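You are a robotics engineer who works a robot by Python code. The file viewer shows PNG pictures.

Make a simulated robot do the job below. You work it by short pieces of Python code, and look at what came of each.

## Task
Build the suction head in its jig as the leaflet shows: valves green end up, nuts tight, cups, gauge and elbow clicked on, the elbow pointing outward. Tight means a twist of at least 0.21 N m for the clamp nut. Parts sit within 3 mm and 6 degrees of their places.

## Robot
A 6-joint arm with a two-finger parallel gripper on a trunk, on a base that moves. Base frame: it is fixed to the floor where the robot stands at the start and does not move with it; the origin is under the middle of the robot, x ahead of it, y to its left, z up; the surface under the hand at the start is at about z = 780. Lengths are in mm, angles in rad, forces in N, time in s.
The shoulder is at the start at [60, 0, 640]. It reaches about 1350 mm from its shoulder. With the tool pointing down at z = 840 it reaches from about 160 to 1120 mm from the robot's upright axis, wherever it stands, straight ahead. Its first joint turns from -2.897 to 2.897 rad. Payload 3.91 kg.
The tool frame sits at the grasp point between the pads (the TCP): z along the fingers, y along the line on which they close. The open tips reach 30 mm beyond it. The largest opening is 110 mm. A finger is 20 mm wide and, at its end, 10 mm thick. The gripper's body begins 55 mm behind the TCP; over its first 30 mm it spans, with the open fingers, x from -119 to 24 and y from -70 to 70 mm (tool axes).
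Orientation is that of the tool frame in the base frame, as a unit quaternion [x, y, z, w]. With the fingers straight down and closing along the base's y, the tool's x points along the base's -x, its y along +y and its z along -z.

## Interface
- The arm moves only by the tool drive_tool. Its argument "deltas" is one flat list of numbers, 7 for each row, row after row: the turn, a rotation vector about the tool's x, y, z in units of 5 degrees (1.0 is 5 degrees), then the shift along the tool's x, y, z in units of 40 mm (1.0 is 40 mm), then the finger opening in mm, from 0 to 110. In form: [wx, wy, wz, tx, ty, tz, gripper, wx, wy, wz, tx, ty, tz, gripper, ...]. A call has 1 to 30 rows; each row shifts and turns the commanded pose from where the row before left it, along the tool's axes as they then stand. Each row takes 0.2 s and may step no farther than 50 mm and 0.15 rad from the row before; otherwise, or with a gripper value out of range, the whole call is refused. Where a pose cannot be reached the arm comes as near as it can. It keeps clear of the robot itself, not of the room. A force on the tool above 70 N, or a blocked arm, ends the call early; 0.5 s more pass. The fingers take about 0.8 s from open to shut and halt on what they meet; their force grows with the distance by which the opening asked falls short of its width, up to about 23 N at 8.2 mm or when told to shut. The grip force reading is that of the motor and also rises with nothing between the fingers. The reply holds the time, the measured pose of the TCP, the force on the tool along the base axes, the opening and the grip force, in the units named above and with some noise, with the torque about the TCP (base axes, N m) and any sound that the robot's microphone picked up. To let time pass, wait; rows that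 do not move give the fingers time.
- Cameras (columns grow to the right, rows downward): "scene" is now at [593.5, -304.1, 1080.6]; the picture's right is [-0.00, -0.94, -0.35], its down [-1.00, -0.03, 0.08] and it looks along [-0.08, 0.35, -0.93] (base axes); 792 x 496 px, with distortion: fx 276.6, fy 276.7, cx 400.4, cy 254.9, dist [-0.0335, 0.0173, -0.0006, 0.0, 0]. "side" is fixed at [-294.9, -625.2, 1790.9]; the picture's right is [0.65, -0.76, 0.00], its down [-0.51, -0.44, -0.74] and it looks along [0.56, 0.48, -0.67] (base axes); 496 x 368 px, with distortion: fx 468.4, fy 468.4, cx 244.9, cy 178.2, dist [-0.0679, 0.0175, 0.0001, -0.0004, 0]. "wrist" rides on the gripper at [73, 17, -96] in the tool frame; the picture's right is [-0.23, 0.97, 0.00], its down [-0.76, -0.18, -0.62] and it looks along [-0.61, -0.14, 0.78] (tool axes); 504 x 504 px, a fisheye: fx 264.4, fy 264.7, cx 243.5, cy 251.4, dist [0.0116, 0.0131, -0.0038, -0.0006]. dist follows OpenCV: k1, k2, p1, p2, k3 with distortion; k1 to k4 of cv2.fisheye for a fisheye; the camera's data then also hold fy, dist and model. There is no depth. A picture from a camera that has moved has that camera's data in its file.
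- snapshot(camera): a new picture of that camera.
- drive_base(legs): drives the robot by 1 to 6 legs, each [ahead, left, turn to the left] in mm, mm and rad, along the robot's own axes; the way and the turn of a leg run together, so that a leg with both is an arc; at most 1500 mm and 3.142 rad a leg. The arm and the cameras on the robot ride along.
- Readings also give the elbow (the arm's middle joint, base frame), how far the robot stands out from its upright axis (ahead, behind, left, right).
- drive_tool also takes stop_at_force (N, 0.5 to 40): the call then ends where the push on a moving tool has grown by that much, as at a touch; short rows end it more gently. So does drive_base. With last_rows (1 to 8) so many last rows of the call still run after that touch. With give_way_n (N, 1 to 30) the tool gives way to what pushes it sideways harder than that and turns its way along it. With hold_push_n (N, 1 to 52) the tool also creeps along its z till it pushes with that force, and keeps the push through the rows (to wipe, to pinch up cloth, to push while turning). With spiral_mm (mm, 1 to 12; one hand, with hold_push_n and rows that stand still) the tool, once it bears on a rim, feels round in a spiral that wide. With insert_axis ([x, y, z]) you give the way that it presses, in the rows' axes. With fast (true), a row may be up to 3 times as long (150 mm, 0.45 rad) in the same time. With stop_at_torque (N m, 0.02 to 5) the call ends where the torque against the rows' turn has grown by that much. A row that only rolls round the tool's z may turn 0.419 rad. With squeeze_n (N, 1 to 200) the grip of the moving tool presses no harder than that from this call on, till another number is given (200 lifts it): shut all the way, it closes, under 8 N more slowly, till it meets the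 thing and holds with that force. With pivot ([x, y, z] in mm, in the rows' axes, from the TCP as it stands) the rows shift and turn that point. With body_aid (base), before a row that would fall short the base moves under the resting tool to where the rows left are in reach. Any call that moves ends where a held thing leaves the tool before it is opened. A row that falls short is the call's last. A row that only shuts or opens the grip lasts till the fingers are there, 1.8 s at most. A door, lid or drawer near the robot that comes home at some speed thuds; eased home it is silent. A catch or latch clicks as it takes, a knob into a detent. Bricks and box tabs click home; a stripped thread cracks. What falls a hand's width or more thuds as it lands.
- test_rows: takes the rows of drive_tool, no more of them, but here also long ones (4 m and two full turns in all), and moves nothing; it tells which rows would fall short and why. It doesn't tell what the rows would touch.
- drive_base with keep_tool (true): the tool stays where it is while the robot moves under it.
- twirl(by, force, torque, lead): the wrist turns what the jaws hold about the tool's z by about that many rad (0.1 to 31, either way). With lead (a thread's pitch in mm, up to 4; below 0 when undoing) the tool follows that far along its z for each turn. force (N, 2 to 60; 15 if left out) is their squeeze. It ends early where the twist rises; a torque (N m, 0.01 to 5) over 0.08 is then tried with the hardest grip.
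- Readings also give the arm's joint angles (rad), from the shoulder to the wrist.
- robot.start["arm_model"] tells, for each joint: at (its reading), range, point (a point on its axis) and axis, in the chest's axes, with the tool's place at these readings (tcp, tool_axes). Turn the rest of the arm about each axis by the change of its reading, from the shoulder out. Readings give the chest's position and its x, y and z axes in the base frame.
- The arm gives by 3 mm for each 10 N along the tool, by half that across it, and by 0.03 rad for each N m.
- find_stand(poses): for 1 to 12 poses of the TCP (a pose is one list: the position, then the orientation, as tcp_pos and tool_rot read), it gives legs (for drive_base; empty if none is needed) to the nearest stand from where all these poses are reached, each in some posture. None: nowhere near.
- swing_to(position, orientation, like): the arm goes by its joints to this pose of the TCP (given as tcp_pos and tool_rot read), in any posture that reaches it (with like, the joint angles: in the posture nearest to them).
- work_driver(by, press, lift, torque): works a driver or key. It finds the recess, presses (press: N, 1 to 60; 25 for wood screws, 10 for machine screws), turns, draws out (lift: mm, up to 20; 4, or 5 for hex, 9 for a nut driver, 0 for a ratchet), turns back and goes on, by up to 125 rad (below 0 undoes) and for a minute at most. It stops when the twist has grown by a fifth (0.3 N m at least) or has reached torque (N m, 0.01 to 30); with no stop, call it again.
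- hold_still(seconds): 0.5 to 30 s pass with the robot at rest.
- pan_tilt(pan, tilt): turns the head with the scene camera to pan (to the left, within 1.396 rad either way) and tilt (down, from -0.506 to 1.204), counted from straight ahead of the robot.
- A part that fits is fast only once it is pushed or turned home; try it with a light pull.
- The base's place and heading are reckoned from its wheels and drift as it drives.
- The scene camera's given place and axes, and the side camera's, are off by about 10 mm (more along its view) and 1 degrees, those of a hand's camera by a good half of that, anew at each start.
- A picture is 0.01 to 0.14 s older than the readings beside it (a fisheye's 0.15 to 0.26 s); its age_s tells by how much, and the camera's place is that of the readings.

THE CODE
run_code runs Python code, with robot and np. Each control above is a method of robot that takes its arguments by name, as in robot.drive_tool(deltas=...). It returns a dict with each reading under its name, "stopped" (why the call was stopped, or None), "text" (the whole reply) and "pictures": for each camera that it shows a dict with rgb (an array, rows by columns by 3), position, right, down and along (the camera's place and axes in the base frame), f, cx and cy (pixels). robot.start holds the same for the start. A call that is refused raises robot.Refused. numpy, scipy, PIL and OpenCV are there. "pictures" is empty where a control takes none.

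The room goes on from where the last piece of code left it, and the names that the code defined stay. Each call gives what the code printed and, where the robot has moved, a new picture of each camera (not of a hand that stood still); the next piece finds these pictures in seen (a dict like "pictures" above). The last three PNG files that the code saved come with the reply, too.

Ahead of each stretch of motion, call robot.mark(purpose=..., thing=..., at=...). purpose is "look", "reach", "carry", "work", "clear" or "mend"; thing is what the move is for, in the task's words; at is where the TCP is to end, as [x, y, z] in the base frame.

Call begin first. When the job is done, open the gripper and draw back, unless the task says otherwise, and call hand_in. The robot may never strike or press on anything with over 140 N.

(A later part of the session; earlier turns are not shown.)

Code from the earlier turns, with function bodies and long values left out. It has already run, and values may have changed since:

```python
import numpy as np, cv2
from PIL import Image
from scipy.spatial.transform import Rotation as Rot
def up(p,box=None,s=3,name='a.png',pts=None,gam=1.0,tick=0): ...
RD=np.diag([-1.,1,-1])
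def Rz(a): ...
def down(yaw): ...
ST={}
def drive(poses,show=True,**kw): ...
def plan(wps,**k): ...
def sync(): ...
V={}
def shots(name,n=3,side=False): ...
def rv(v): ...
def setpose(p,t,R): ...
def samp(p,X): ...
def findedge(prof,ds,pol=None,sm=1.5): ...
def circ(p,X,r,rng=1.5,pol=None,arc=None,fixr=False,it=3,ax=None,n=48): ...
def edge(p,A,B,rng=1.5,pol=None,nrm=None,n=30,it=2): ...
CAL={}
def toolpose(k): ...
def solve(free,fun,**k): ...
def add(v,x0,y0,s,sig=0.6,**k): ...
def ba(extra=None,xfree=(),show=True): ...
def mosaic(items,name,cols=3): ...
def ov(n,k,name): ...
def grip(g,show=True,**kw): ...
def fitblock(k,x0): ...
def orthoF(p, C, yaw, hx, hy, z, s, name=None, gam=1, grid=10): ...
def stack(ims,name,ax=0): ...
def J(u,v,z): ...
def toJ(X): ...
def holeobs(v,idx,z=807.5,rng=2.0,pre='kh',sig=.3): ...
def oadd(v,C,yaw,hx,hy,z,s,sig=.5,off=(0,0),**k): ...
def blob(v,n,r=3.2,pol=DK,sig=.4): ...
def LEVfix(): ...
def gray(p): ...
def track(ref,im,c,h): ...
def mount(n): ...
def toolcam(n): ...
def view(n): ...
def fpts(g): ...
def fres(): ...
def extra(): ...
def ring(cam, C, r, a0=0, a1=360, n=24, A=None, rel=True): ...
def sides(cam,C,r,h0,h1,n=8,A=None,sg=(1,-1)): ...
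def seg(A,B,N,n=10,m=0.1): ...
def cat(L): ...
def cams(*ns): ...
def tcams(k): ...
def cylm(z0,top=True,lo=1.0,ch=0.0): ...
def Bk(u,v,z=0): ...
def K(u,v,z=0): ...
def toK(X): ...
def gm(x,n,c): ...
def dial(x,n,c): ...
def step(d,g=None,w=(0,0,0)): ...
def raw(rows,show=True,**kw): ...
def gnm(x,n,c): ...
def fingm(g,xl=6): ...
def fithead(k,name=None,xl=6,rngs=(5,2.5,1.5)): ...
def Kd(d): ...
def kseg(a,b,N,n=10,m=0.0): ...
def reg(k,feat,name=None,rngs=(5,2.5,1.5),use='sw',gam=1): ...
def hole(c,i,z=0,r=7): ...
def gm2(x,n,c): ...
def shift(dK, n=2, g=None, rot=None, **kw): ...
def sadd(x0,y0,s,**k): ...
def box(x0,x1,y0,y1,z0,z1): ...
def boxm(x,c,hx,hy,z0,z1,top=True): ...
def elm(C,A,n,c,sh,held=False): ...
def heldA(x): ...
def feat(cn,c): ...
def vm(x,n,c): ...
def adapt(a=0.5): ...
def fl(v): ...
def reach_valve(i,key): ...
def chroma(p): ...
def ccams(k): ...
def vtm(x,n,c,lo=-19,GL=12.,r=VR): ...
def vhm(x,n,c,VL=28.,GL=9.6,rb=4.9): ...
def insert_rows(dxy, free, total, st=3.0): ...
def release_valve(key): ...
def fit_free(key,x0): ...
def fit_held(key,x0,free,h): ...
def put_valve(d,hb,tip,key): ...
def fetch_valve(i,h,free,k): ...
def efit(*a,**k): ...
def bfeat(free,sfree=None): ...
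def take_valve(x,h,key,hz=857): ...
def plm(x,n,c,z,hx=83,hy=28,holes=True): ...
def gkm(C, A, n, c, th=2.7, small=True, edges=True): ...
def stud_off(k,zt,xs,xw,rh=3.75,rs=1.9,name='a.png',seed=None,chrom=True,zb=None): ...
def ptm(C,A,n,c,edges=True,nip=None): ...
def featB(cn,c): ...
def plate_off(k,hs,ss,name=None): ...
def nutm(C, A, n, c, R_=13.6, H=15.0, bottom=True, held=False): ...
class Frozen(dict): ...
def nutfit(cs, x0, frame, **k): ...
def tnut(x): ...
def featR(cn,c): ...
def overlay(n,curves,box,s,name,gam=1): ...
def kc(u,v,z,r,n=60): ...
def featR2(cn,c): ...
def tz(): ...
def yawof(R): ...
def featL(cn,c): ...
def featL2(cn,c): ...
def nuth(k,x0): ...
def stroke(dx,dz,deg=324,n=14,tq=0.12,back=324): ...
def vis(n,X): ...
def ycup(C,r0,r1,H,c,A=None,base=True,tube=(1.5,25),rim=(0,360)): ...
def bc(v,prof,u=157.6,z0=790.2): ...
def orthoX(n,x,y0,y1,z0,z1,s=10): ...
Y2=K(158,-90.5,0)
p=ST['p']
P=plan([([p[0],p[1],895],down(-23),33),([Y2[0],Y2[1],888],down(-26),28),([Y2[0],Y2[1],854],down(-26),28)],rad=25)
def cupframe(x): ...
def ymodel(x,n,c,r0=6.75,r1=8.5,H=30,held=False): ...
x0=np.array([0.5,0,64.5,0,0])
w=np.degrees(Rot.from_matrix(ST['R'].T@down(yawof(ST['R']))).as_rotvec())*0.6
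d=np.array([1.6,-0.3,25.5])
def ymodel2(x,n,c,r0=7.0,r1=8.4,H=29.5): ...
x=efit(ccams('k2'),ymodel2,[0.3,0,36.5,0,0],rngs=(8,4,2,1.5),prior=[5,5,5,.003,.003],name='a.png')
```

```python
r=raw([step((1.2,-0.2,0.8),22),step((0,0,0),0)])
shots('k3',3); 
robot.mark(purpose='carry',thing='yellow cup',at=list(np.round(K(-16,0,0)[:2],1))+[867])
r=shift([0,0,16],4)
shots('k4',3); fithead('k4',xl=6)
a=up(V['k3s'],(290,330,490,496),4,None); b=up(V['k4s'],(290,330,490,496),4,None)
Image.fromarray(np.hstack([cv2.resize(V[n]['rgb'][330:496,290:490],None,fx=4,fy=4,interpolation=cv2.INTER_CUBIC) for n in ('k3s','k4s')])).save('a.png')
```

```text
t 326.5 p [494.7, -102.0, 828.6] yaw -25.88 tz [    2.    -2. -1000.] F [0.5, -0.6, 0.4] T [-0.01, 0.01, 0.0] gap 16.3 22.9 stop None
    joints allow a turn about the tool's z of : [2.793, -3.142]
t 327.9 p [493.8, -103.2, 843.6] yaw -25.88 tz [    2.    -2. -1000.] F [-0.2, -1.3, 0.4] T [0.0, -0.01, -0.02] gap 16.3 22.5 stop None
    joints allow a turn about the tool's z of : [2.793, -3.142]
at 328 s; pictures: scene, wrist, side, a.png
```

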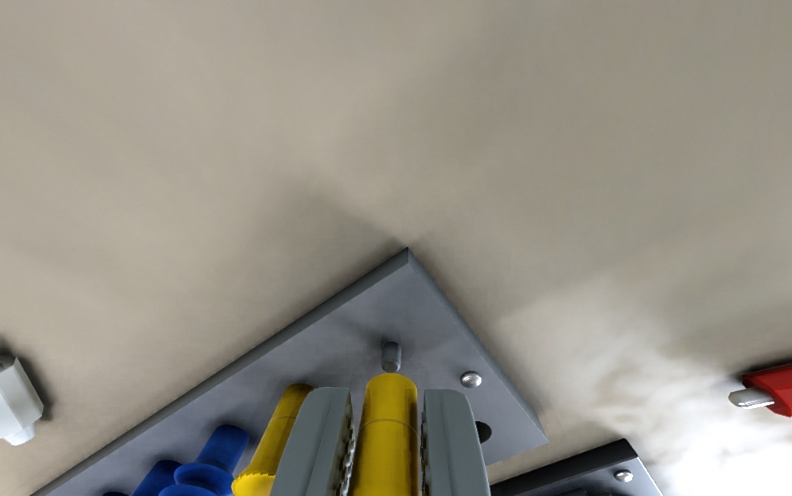

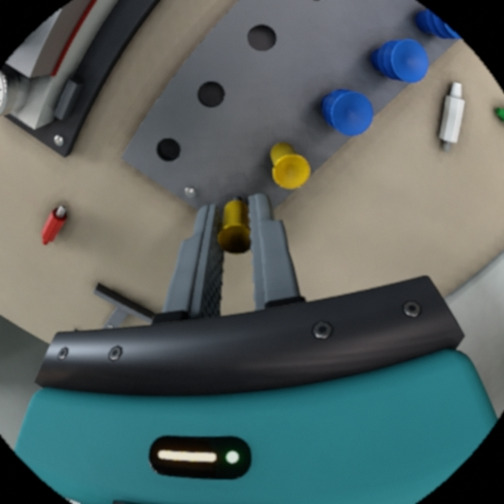

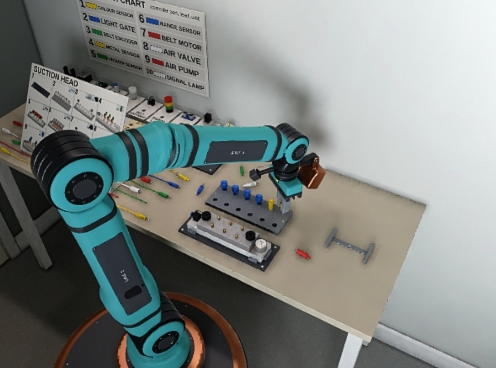

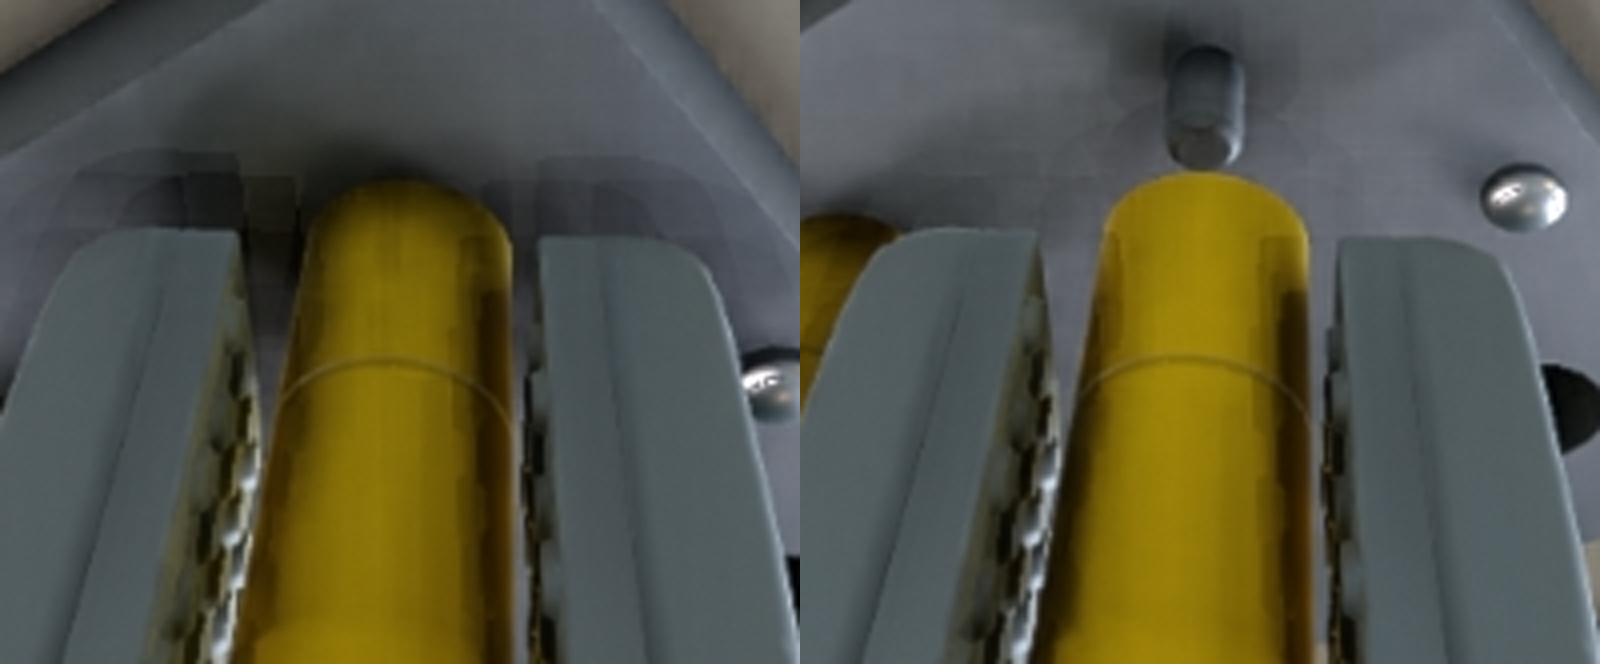

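```python
adapt(0.5)
N=K(-16,0,0); p=ST['p']
off=ST['R']@np.array([1.0,-0.9,0])
P=plan([([p[0],p[1],897],down(-26),0,25),([N[0]-off[0],N[1]-off[1],897],down(-26),0),([N[0]-off[0],N[1]-off[1],885.5],down(-26),0,10)],rad=25)
print(len(P)); drive(P)
shots('k5',4); fithead('k5',xl=6)
Image.fromarray(V['k5s']['rgb']).resize((1584,992),Image.LANCZOS).save('a.png')
up(V['k5w'],(140,120,340,320),5,'b.png',gam=.8)
```

```text
M-C [-0.13 -0.11 -0.1 ] [-1.86  0.84  2.13]
10
t 330.5 p [310.2, -43.6, 886.0] yaw -25.88 tz [    2.    -2. -1000.] F [0.0, -0.6, 0.2] T [0.03, 0.02, -0.04] gap 16.3 22.8 stop None
    joints allow a turn about the tool's z of : [2.618, -3.142]
at 330 s; pictures: scene, wrist, side, a.png, b.png
```

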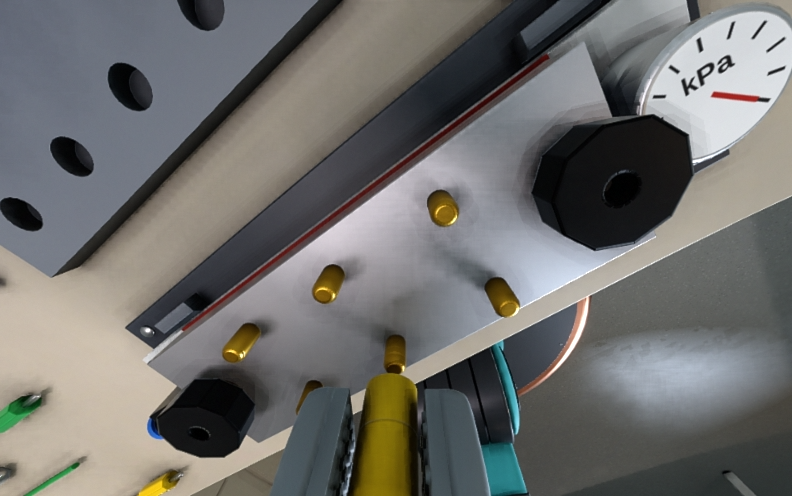

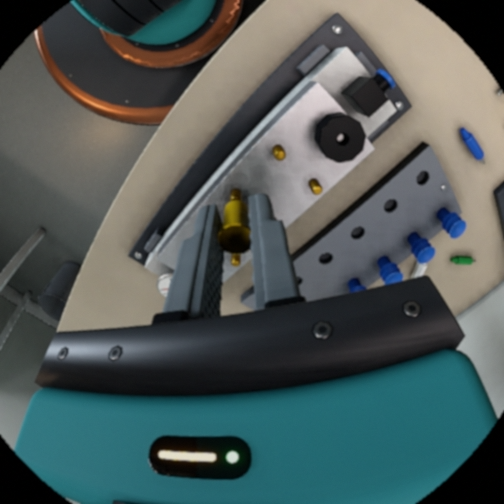

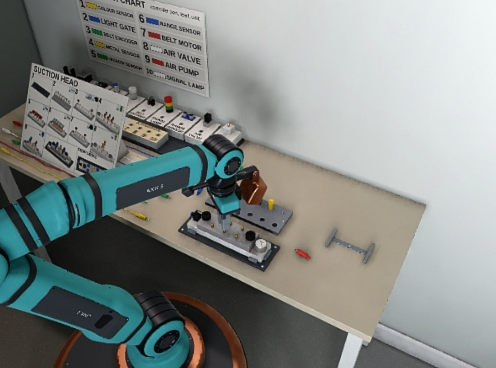

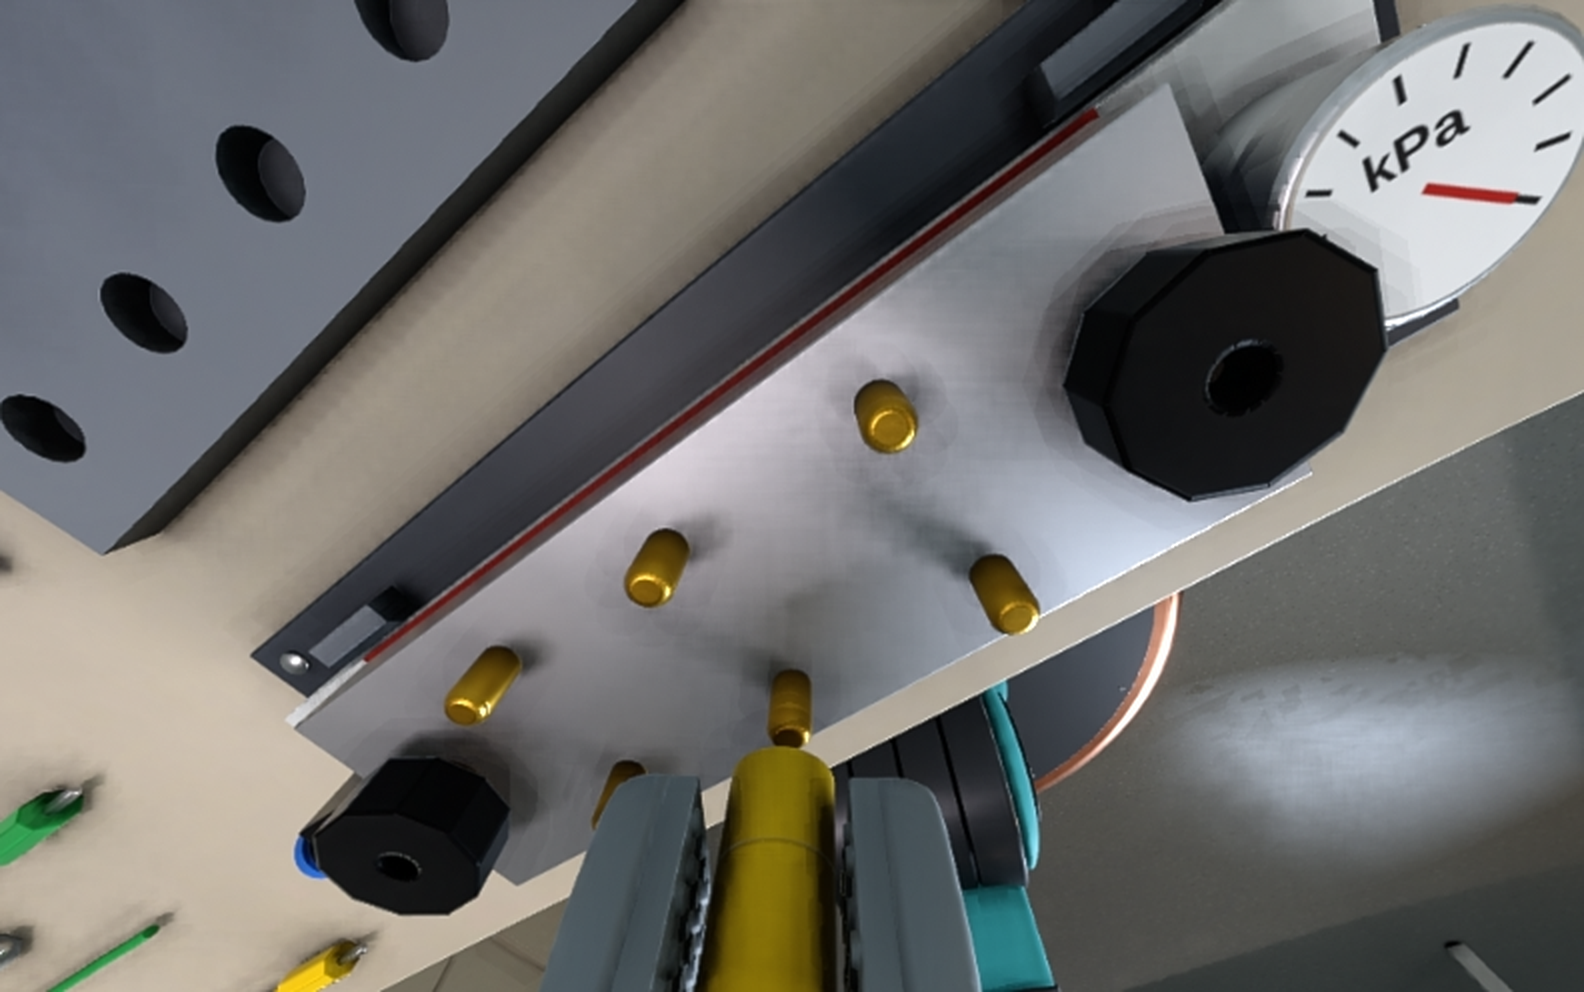

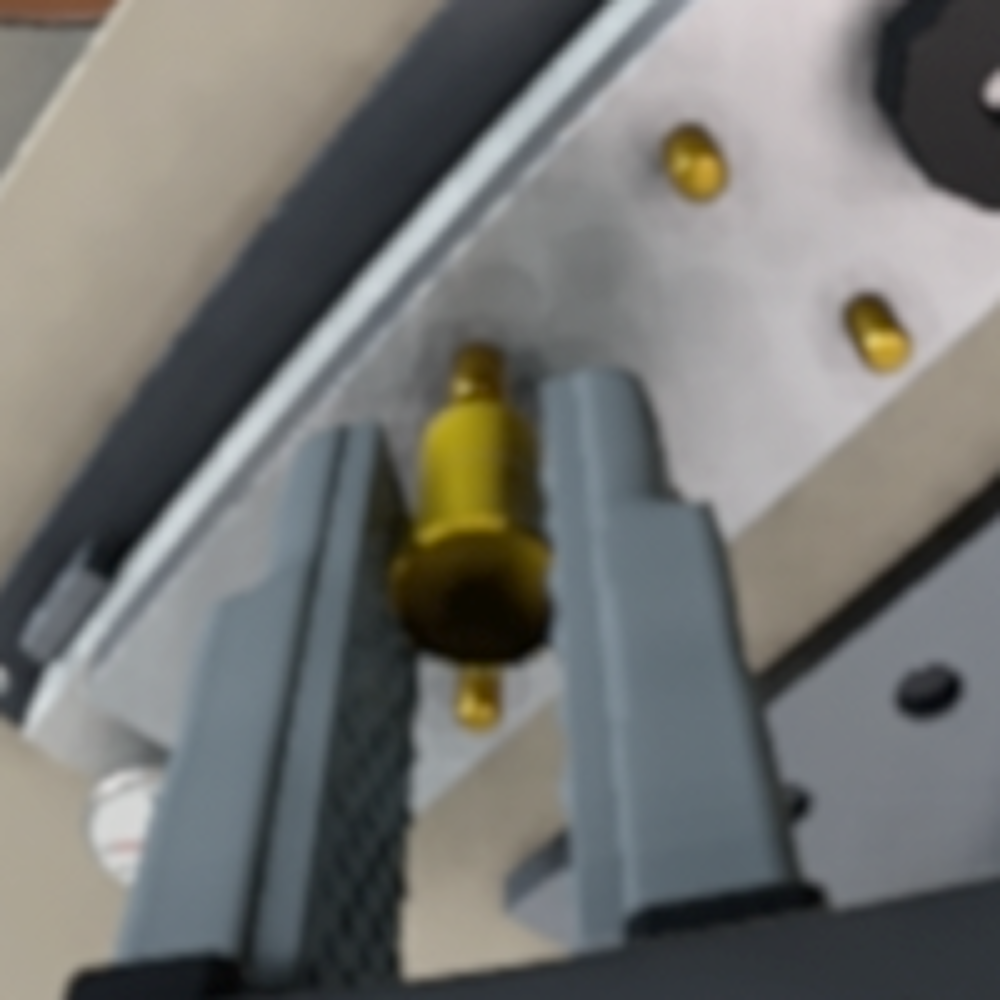

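```python
def nip(c,u,v,top=True,base=True):
    C=K(u,v,21); L=[]
    if np.hypot(*(c['position']-C)[:2])>30: L.append(sides(c,C,3.25,1.5,8.5,5))
    if base: L.append(ring(c,C,3.25,-60,60,6))
    if top: L.append(ring(c,C+[0,0,11.3],2.65,140,220,4))
    return L
def mkfeat(S,W,edges=True):
    def f(cn,c):
        L=[]
        for q in (S if cn=='s' else W): L+=nip(c,*q)
        if edges and cn=='s': L+=[kseg((-28,-55,21),(-28,-15,21),(-1,0,0),8)] if edges==True else [kseg(*e) for e in edges]
        return L
    return f
CAL['Tk5']=np.zeros(6)
t,R=reg('k5',mkfeat([(16,38),(16,0),(16,-38),(-16,-38),(-16,0,False)],[(16,38),(-16,38),(-16,0,False)]),name='a.png',rngs=(7,4,2.5,1.5))
def ymodel3(x,n,c,r0=7.0,r1=8.5,H=30):
    C,A=cupframe(x)
    if n[-1]=='s': return [ring(c,C,r0,-70,-25,5,A=A),ring(c,C,r0,25,70,5,A=A),sides(c,C,r0,1.5,18,8,A=A)]
    return [ring(c,C,r0,-70,-35,4,A=A),ring(c,C,r0,35,70,4,A=A),sides(c,C,r0,2,10,4,A=A),ring(c,C+A@[0,0,H],r1,130,165,4,A=A),ring(c,C+A@[0,0,H],r1,195,230,4,A=A)]
xc=efit(tcams('k5'),lambda x,n,c:ymodel3(x,n,c,r0=x[5]),[0.8,-0.9,37.5,0,0,7],rngs=(5,3,1.5),prior=[3,3,3,.05,.05,1],name='b.png',gam=.7)
print('TCP K',toK(t),'cup base K',toK(t+R@xc[:3]),xc, 'axis K',(R@cupframe(xc)[1][:,2])@Rz(10))
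```

```text
fit [-0.04 -0.88 -0.86 -1.95  0.52 -2.55 -0.83  1.72] {'k5s': 0.42, 'k5w': 0.34}
fit [-0.71 -0.41 35.82  0.03 -0.06  6.98] {'k5s': 0.19, 'k5w': 0.34}
TCP K [-15.34   0.33  77.59] cup base K [-14.95  -0.44  41.78] [-0.71 -0.41 35.82  0.03 -0.06  6.98] axis K [-0.03  0.06  1.  ]
at 330 s; pictures: a.png, b.png
```

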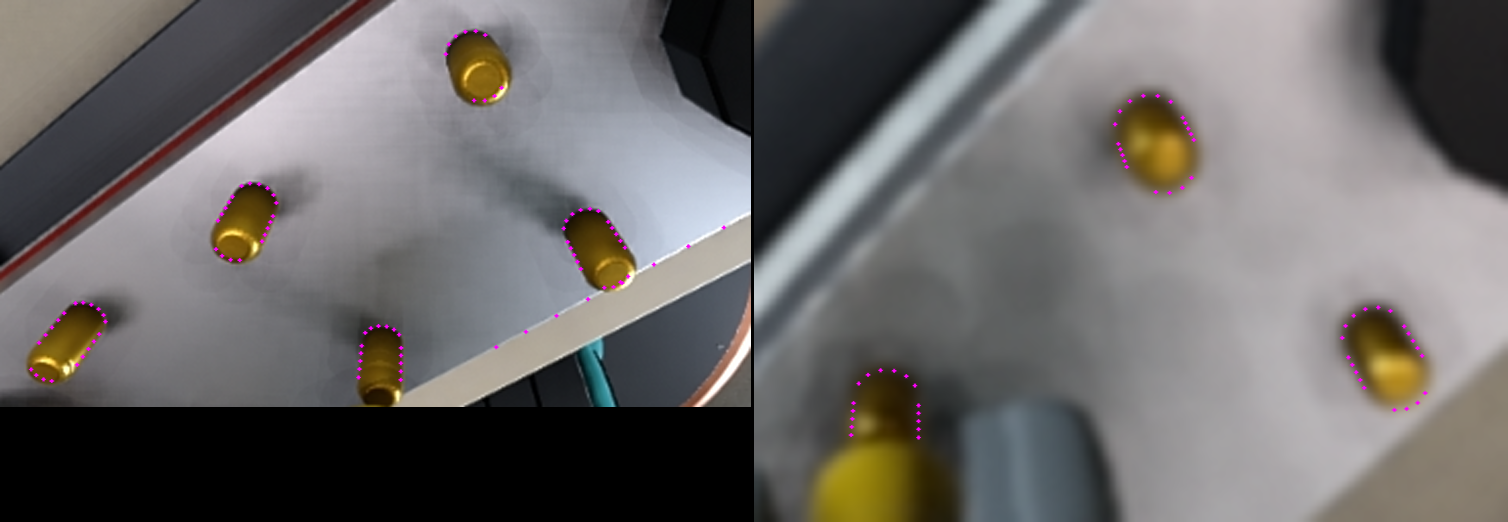

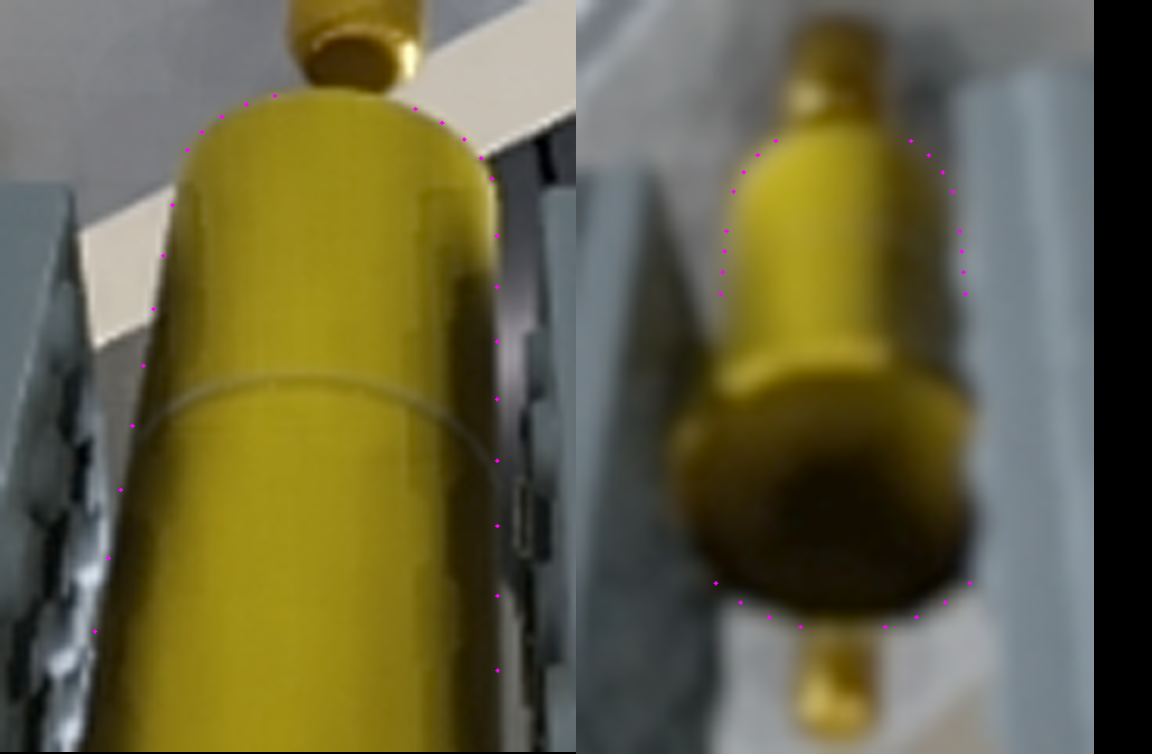

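```python
def ym(C,A,n,c,sh,held=False,full=False):
    r0,r2,r1,H=sh   # base radius, radius at h=18, rim radius, height
    rr=lambda h:r0+(r2-r0)*h/18
    L=[]
    if n[-1]=='s':
        L+=[ring(c,C,r0,-70,-25,5,A=A),ring(c,C,r0,25,70,5,A=A)]+[sides(c,C,rr(h+1.5),h,h+3,2,A=A) for h in (1.5,6,13,16)]
        if full: L+=[ring(c,C+A@[0,0,H],r1,100,260,14,A=A)]
    else:
        L+=[ring(c,C,r0,-70,-35,4,A=A),ring(c,C,r0,35,70,4,A=A),sides(c,C,rr(5),2,8,4,A=A),ring(c,C+A@[0,0,H],r1,130,165,4,A=A),ring(c,C+A@[0,0,H],r1,195,230,4,A=A)]
        if not held: L+=[ring(c,C,r0,-25,25,4,A=A),ring(c,C+A@[0,0,H],r1,95,125,3,A=A),ring(c,C+A@[0,0,H],r1,235,265,3,A=A)]
    return L
cs={**tcams('k1'),**tcams('k2')}
def m(x,n,c):
    k=n[:-1]; C=x[:3] if k=='k1' else x[3:6]
    A=V[n]['tR'].T@rv([x[10],x[11],0])
    return ym(C,A,n,c,x[6:10],full=(k=='k1'))
x=efit(cs,m,[2,-0.4,62.5,1.3,-0.3,37,7,7,8.5,30,0,0],rngs=(5,3,1.5,1.2),prior=[3,3,3,3,3,3,1,1,1,2,.003,.003],name='a.png',gam=.7)
print(x); YS=x[6:10].copy()
xc=efit(tcams('k5'),lambda x,n,c:ym(*cupframe(x),n,c,YS,held=True),[0,-0.6,36.5,0,0],rngs=(5,3,1.5),prior=[3,3,3,.05,.05],name='b.png',gam=.7)
print('cup base K',toK(t+R@xc[:3]),xc, 'axis K',(R@cupframe(xc)[1][:,2])@Rz(10)*1000)
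```

```text
fit [ 2.32 -0.13 61.53  1.3  -0.41 37.33  7.02  7.03  8.71 28.73 -0.   -0.  ] {'k1s': 0.3, 'k1w': 0.21, 'k2s': 0.22, 'k2w': 0.37}
[ 2.32 -0.13 61.53  1.3  -0.41 37.33  7.02  7.03  8.71 28.73 -0.   -0.  ]
fit [-0.64 -0.38 35.68  0.02 -0.03] {'k5s': 0.07, 'k5w': 0.38}
cup base K [-14.99  -0.38  41.91] [-0.64 -0.38 35.68  0.02 -0.03] axis K [-12.55  37.89 999.2 ]
at 330 s; pictures: a.png, b.png
```

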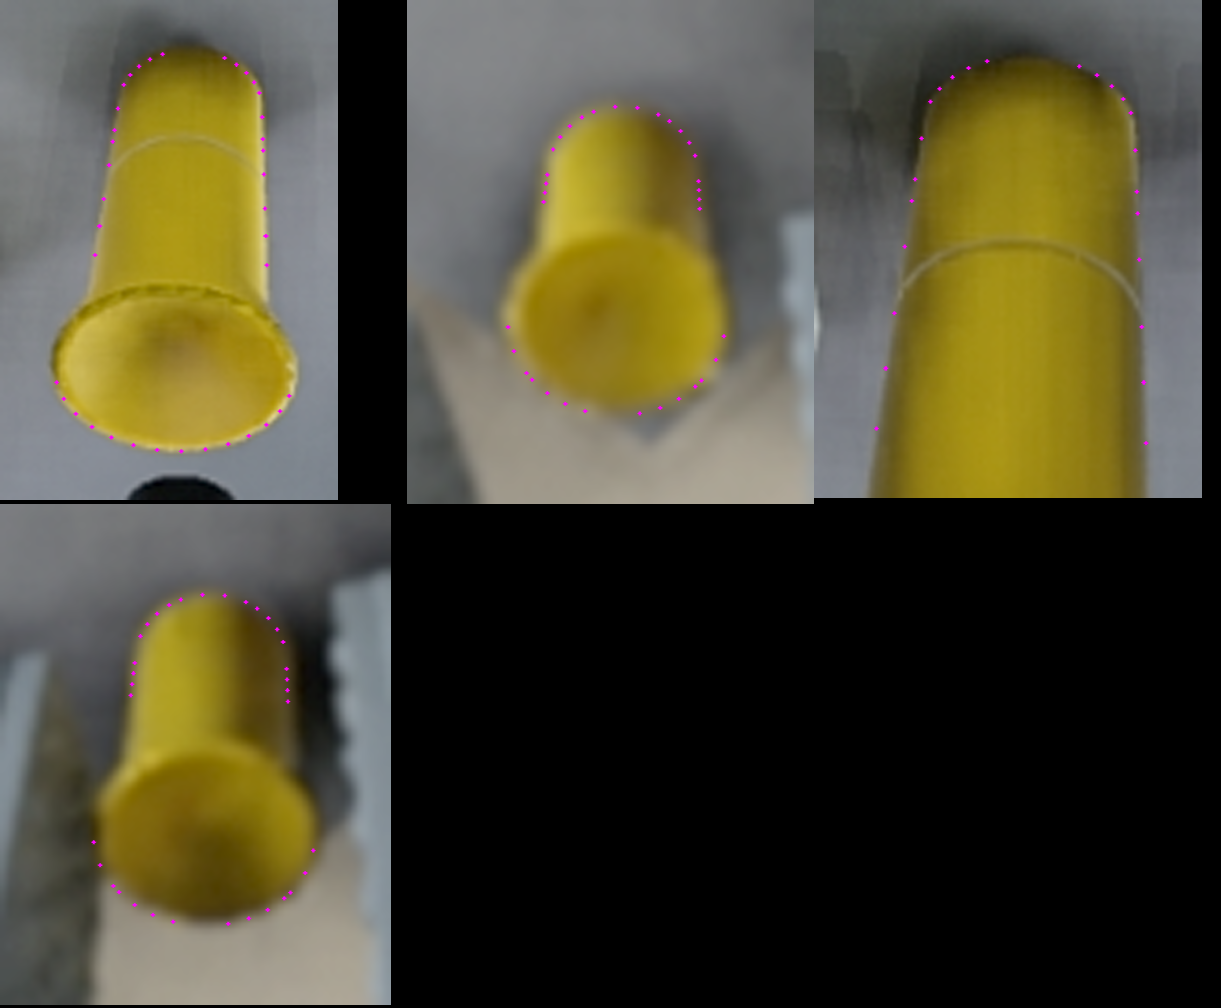

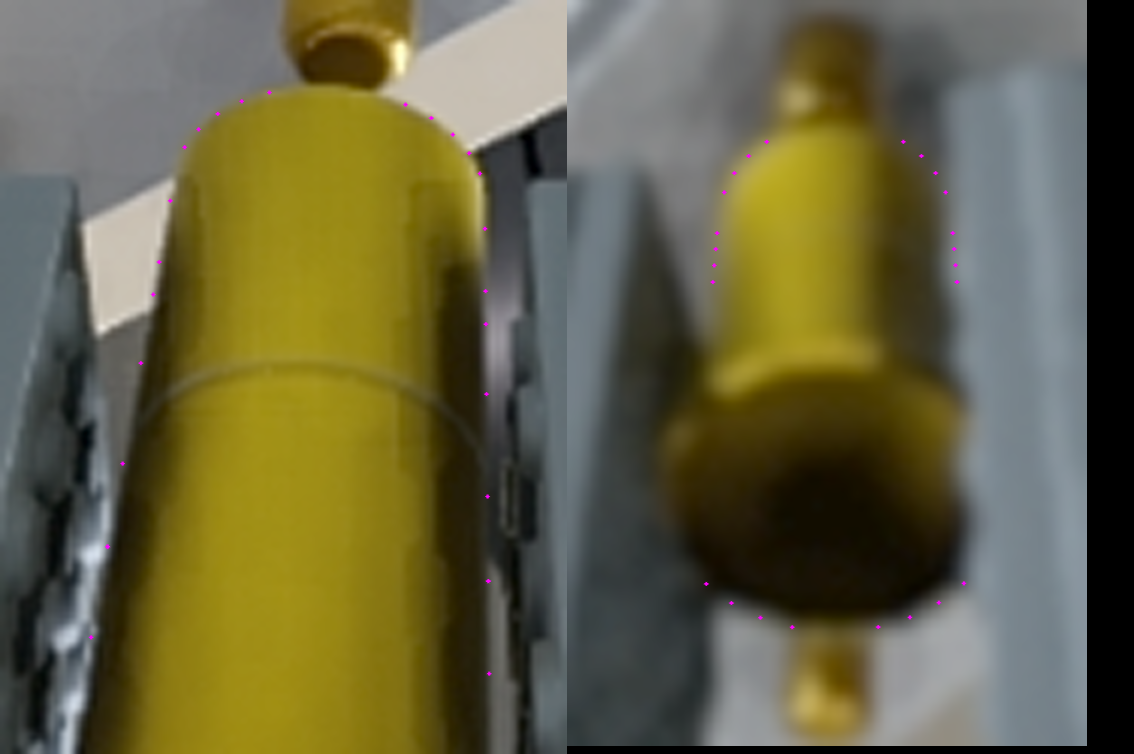

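```python
def approach(baseK,axK,uv,zend,lever,f=0.7,n=3):
    w=np.array([axK[1],-axK[0],0])*f
    d=np.array([uv[0]-baseK[0],uv[1]-baseK[1],0])+np.cross(w,[0,0,lever])
    dz=zend-baseK[2]; Rt=ST['R'].T; wt=np.degrees(Rt@Kd(w))
    rows=[step(Rt@Kd(d*a+[0,0,dz*b]),None,wt*a) for a,b in ((.65,.35),(.35,.35),(0,.3))]
    return rows
bK=toK(t+R@xc[:3]); aK=(R@cupframe(xc)[1][:,2])@Rz(10)
r=raw(approach(bK,aK,(-16,0),33.8,xc[2]),stop_at_force=3)
shots('k6',4); fithead('k6',xl=6)
CAL['Tk6']=np.zeros(6)
t,R=reg('k6',mkfeat([(16,38),(16,0),(16,-38),(-16,-38)],[(16,38),(-16,38)]),name='a.png',rngs=(7,4,2.5,1.5))
xc=efit(tcams('k6'),lambda x,n,c:ym(*cupframe(x),n,c,YS,held=True),xc,rngs=(5,3,1.5),prior=[3,3,3,.05,.05],name='b.png',gam=.7)
bK=toK(t+R@xc[:3]); aK=(R@cupframe(xc)[1][:,2])@Rz(10)
print('cup base K',bK,xc,'axis K',aK*1000)
```

```text
t 331.5 p [309.1, -44.6, 880.0] yaw -26.23 tz [  -15.    22. -1000.] F [0.0, -0.6, 0.8] T [0.0, 0.02, 0.0] gap 16.3 22.9 stop None
    joints allow a turn about the tool's z of : [2.618, -3.142]
fit [ 0.55 -0.47 -2.19 -1.63  0.45 -0.5  -1.01  1.68] {'k6s': 0.38, 'k6w': 0.37}
fit [-0.55 -0.29 35.7   0.02 -0.02] {'k6s': 0.19, 'k6w': 0.17}
cup base K [-16.06   0.21  34.56] [-0.55 -0.29 35.7   0.02 -0.02] axis K [  3.02   4.58 999.98]
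at 332 s; pictures: scene, wrist, side, a.png, b.png
```

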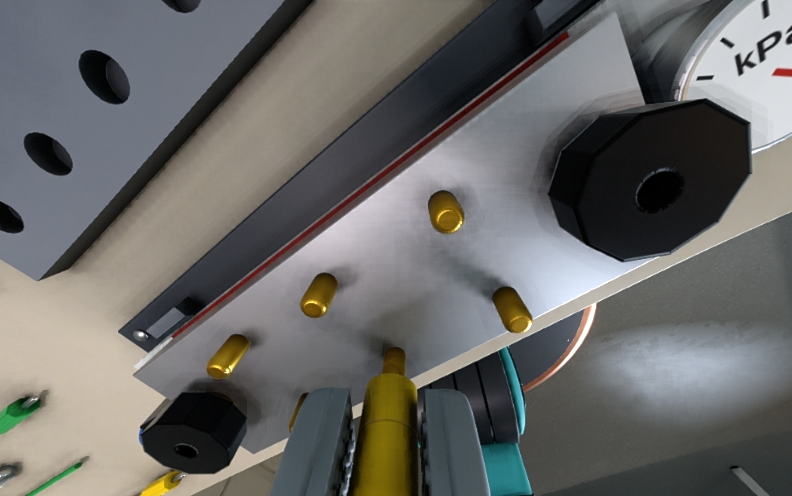

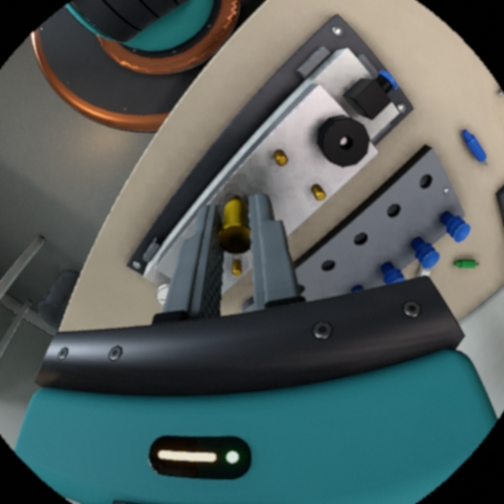

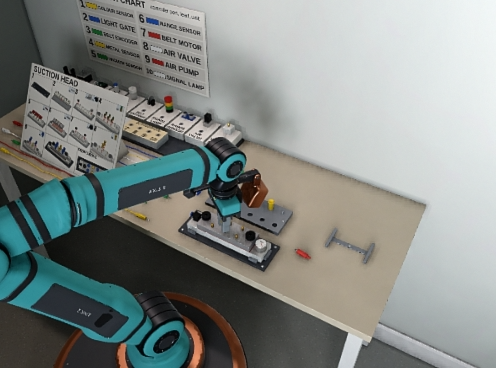

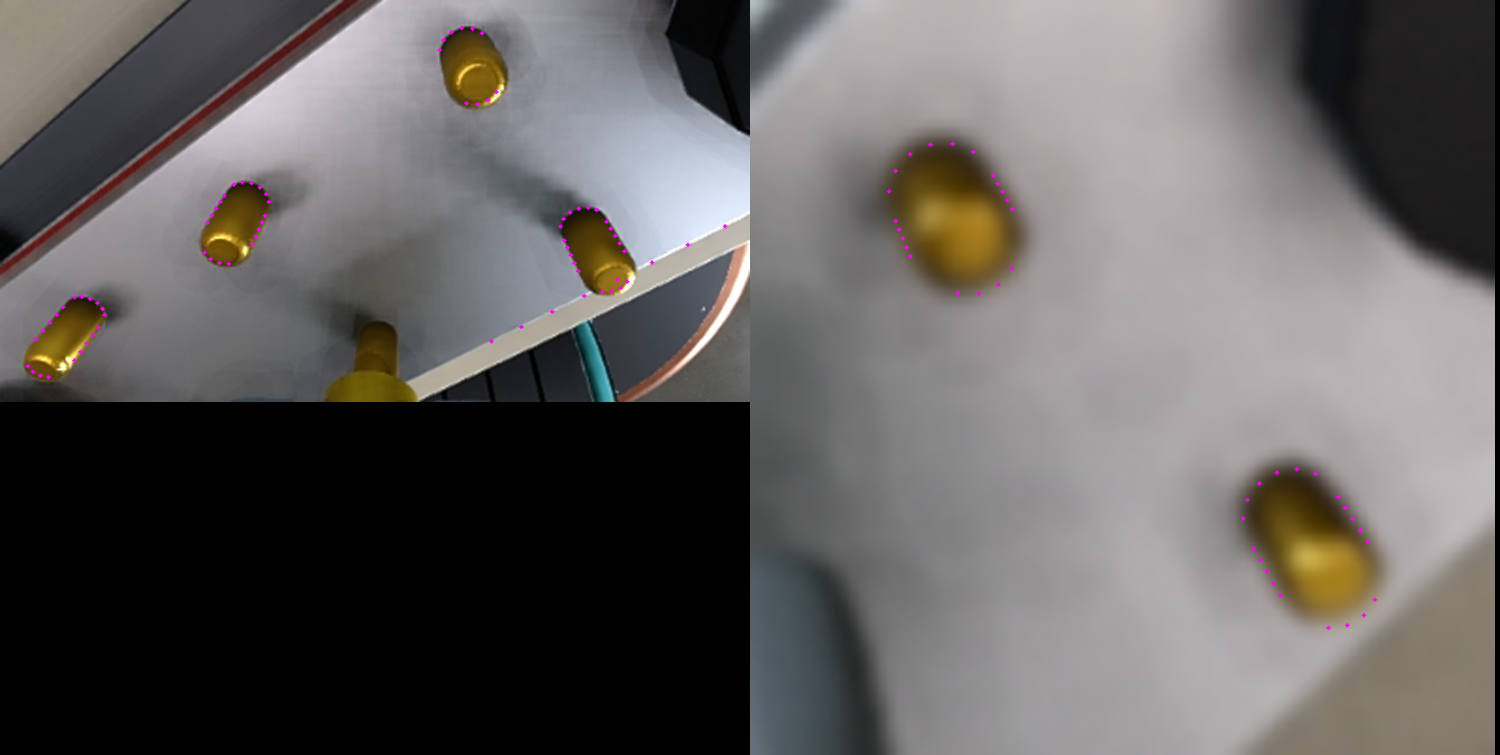

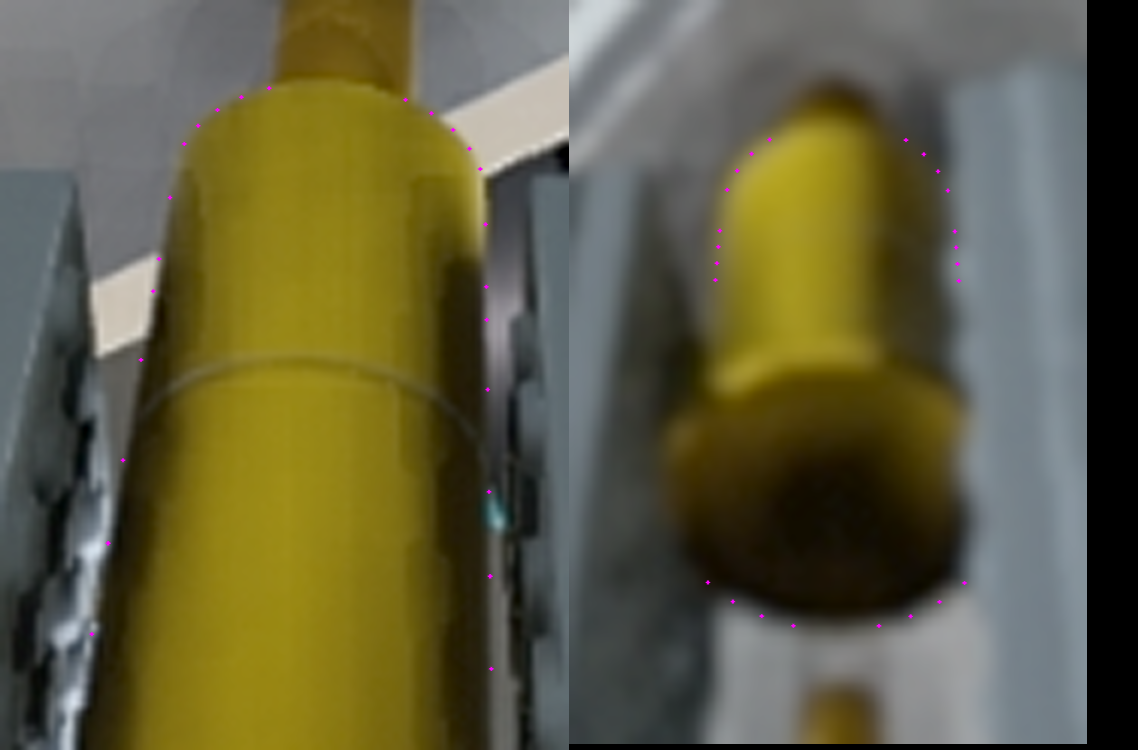

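```python
robot.mark(purpose='work',thing='yellow cup',at=[309.1,-44.6,865.5])
p0=ST['p'].copy()
r=shift([0,-0.1,-16.5],8,stop_at_force=14)
print(r['text']); print('moved',(ST['p']-p0)@Rz(10))
shots('k7',4); fithead('k7',xl=6)
CAL['Tk7']=np.zeros(6)
t,R=reg('k7',mkfeat([(16,38),(16,0),(16,-38),(-16,-38)],[(16,38),(-16,38)]),name=None,rngs=(7,4,2.5,1.5))
xc=efit(tcams('k7'),lambda x,n,c:ym(*cupframe(x),n,c,YS,held=True),xc,rngs=(5,3,1.5),prior=[3,3,3,.05,.05],name='b.png',gam=.7)
bK=toK(t+R@xc[:3]); aK=(R@cupframe(xc)[1][:,2])@Rz(10)
print('cup base K',bK,xc,'axis K',aK*1000)
```

```text
t 333.5 p [309.5, -44.4, 864.6] yaw -26.23 tz [  -15.    22. -1000.] F [-1.6, -4.7, 9.0] T [-0.03, 0.03, -0.05] gap 16.3 23.1 stop None
    joints allow a turn about the tool's z of : [2.618, -3.142]
    heard : snap
time_s: 333.5
tcp_pos: [309.5, -44.4, 864.6]
tool_rot: [0.227, 0.974, 0.009, -0.01]
force: [-1.6, -4.7, 9.0]
torque: [-0.03, 0.03, -0.05]
finger_gap: 16.3
finger_force: 23.1
joint angles: [0.192, -0.576, 0.0, 2.4, 0.021, 1.335, 0.262]
elbow: [-219.2, 53.2, 1162.4]
joints allow a turn about the tool's z of: [2.618, -3.142]
robot x, y, heading: [3.4, 0.6, -0.0]
stands out: [427.0, 306.0, 305.0, 305.0]
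chest position: [60.2, 0.3, 640.1]
chest axes: [[1.0, 0.0, 0.0001], [0.0, 1.0, 0.0], [-0.0001, 0.0, 1.0]]
head pan, tilt: [0.0, 0.419]
heard: snap
moved [  0.43   0.13 -15.4 ]
fit [-0.11 -0.88 -0.41 -2.42  0.4  -1.19 -1.2   1.53] {'k7s': 0.46, 'k7w': 0.33}
fit [-0.37 -0.26 35.72  0.02 -0.02] {'k7s': 0.2, 'k7w': 0.11}
cup base K [-16.46   0.2   20.92] [-0.37 -0.26 35.72  0.02 -0.02] axis K [  2.37  -2.23 999.99]
at 333 s; pictures: scene, wrist, side, b.png
```

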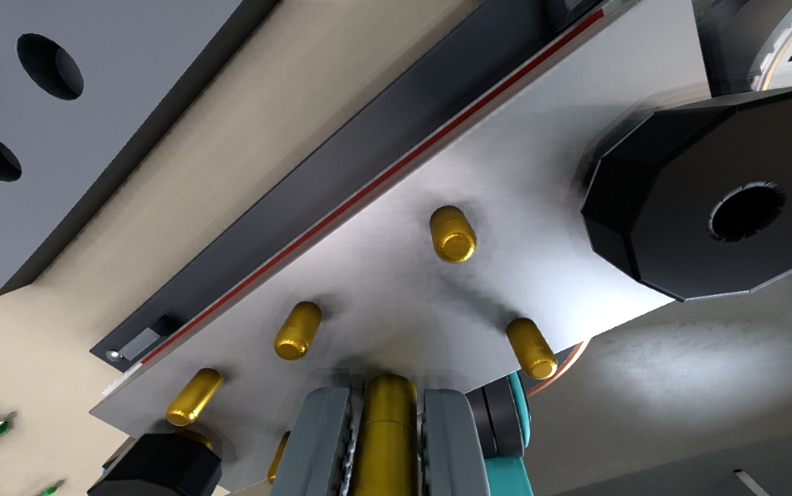

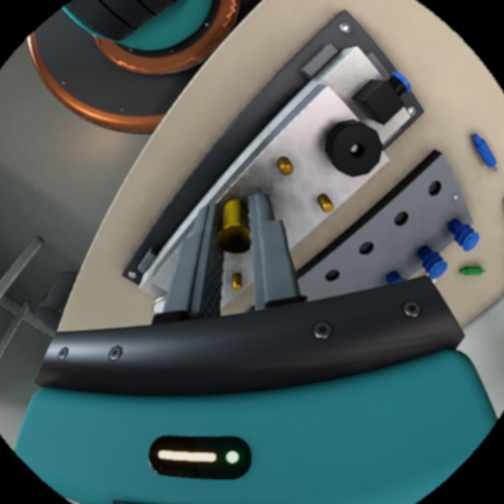

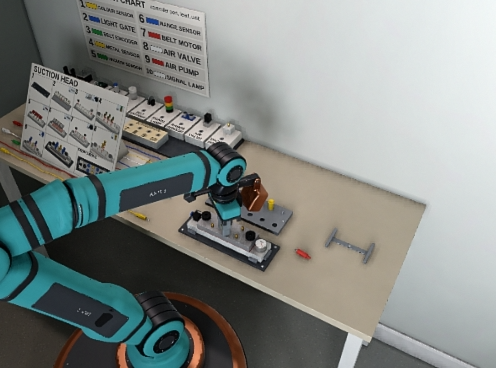

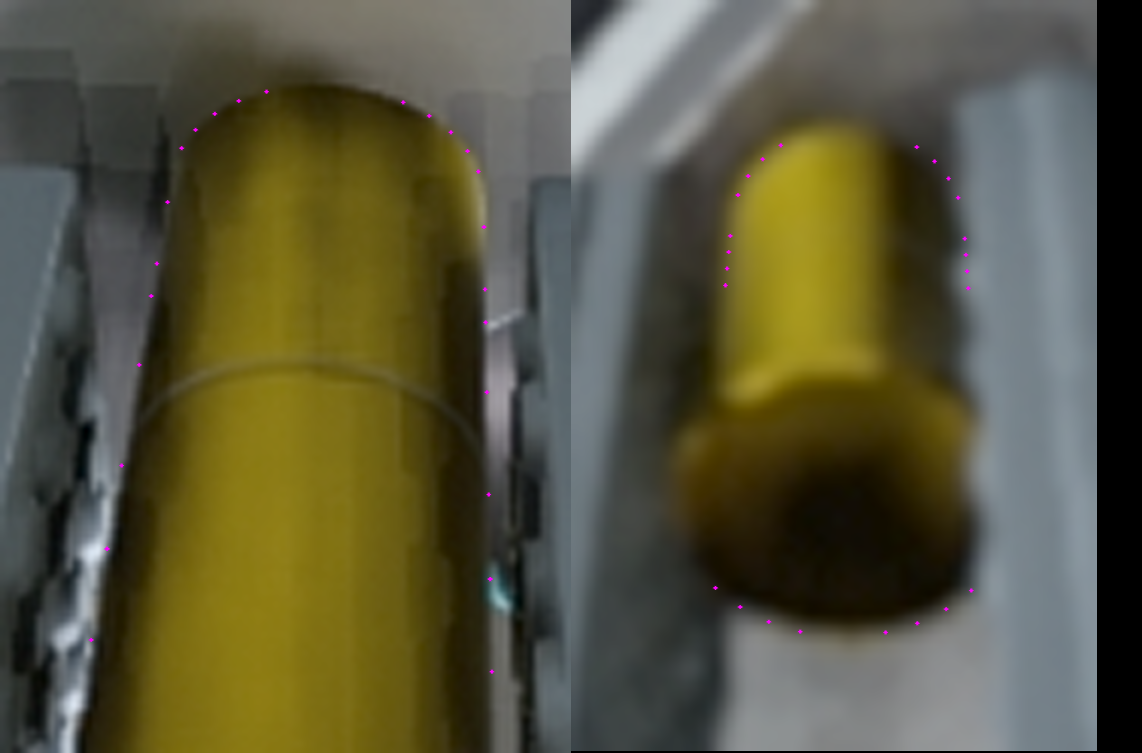

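```python
Rt=ST['R'].T
r=raw([step(Rt@Kd([-0.2,-0.5,2.4])),step(Rt@Kd([0,0,1.6])),step((0,0,0)),step((0,0,0))])
shots('k8',3); fithead('k8',xl=6); CAL['Tk8']=np.zeros(6)
t,R=reg('k8',mkfeat([(16,38),(16,0),(16,-38),(-16,-38)],[(16,38),(-16,38)]),name=None,rngs=(7,4,2.5,1.5))
xc=efit(tcams('k8'),lambda x,n,c:ym(*cupframe(x),n,c,YS,held=True),xc,rngs=(5,3,1.5),prior=[3,3,3,.05,.05],name=None,gam=.7)
print('cup base K',toK(t+R@xc[:3]),xc)
```

```text
t 334.3 p [309.7, -44.5, 864.6] yaw -26.23 tz [  -15.    22. -1000.] F [-1.6, -0.1, -0.1] T [-0.03, 0.03, 0.02] gap 16.3 23.3 stop None
    mean force : [-2.79, 0.42, 1.58]
    joints allow a turn about the tool's z of : [2.618, -3.142]
fit [-0.34 -0.78 -0.39 -2.28  0.06 -1.36 -1.22  1.44] {'k8s': 0.42, 'k8w': 0.35}
fit [-0.37 -0.24 35.74  0.01 -0.02] {'k8s': 0.21, 'k8w': 0.11}
cup base K [-16.48   0.21  20.92] [-0.37 -0.24 35.74  0.01 -0.02]
at 334 s; pictures: scene, wrist, side
```

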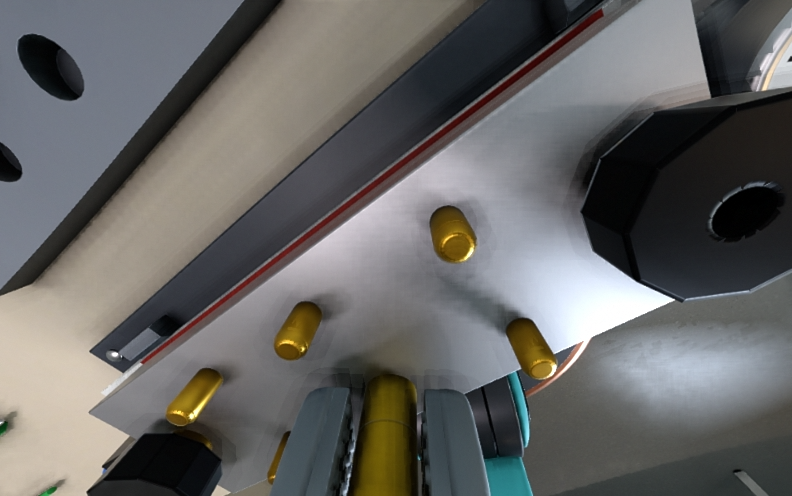

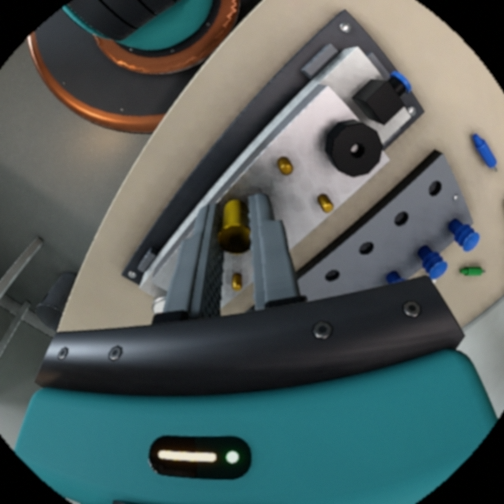

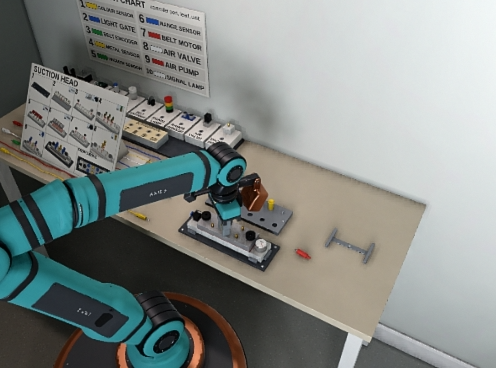

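```python
r=raw([step(Rt@Kd([-0.2,0,1.4])),step((0,0,0)),step((0,0,0))])
shots('k8',3); fithead('k8',xl=6); CAL['Tk8']=np.zeros(6)
t,R=reg('k8',mkfeat([(16,38),(16,0),(16,-38),(-16,-38)],[(16,38),(-16,38)]),name=None,rngs=(7,4,2.5,1.5))
xc=efit(tcams('k8'),lambda x,n,c:ym(*cupframe(x),n,c,YS,held=True),xc,rngs=(5,3,1.5),prior=[3,3,3,.05,.05],name=None,gam=.7)
print('cup base K',toK(t+R@xc[:3]),xc)
```

```text
t 335.0 p [309.5, -44.6, 864.6] yaw -26.23 tz [  -13.    24. -1000.] F [0.8, 3.0, -3.5] T [0.06, -0.01, 0.01] gap 16.3 22.6 stop None
    mean force : [-0.72, 1.31, -2.69]
    joints allow a turn about the tool's z of : [2.618, -3.142]
fit [-0.19 -0.71 -0.39 -1.58  0.11 -0.65 -1.04  1.39] {'k8s': 0.41, 'k8w': 0.32}
fit [-0.39 -0.27 35.74  0.02 -0.02] {'k8s': 0.26, 'k8w': 0.13}
cup base K [-16.45   0.17  20.93] [-0.39 -0.27 35.74  0.02 -0.02]
at 335 s; pictures: scene, wrist, side
```

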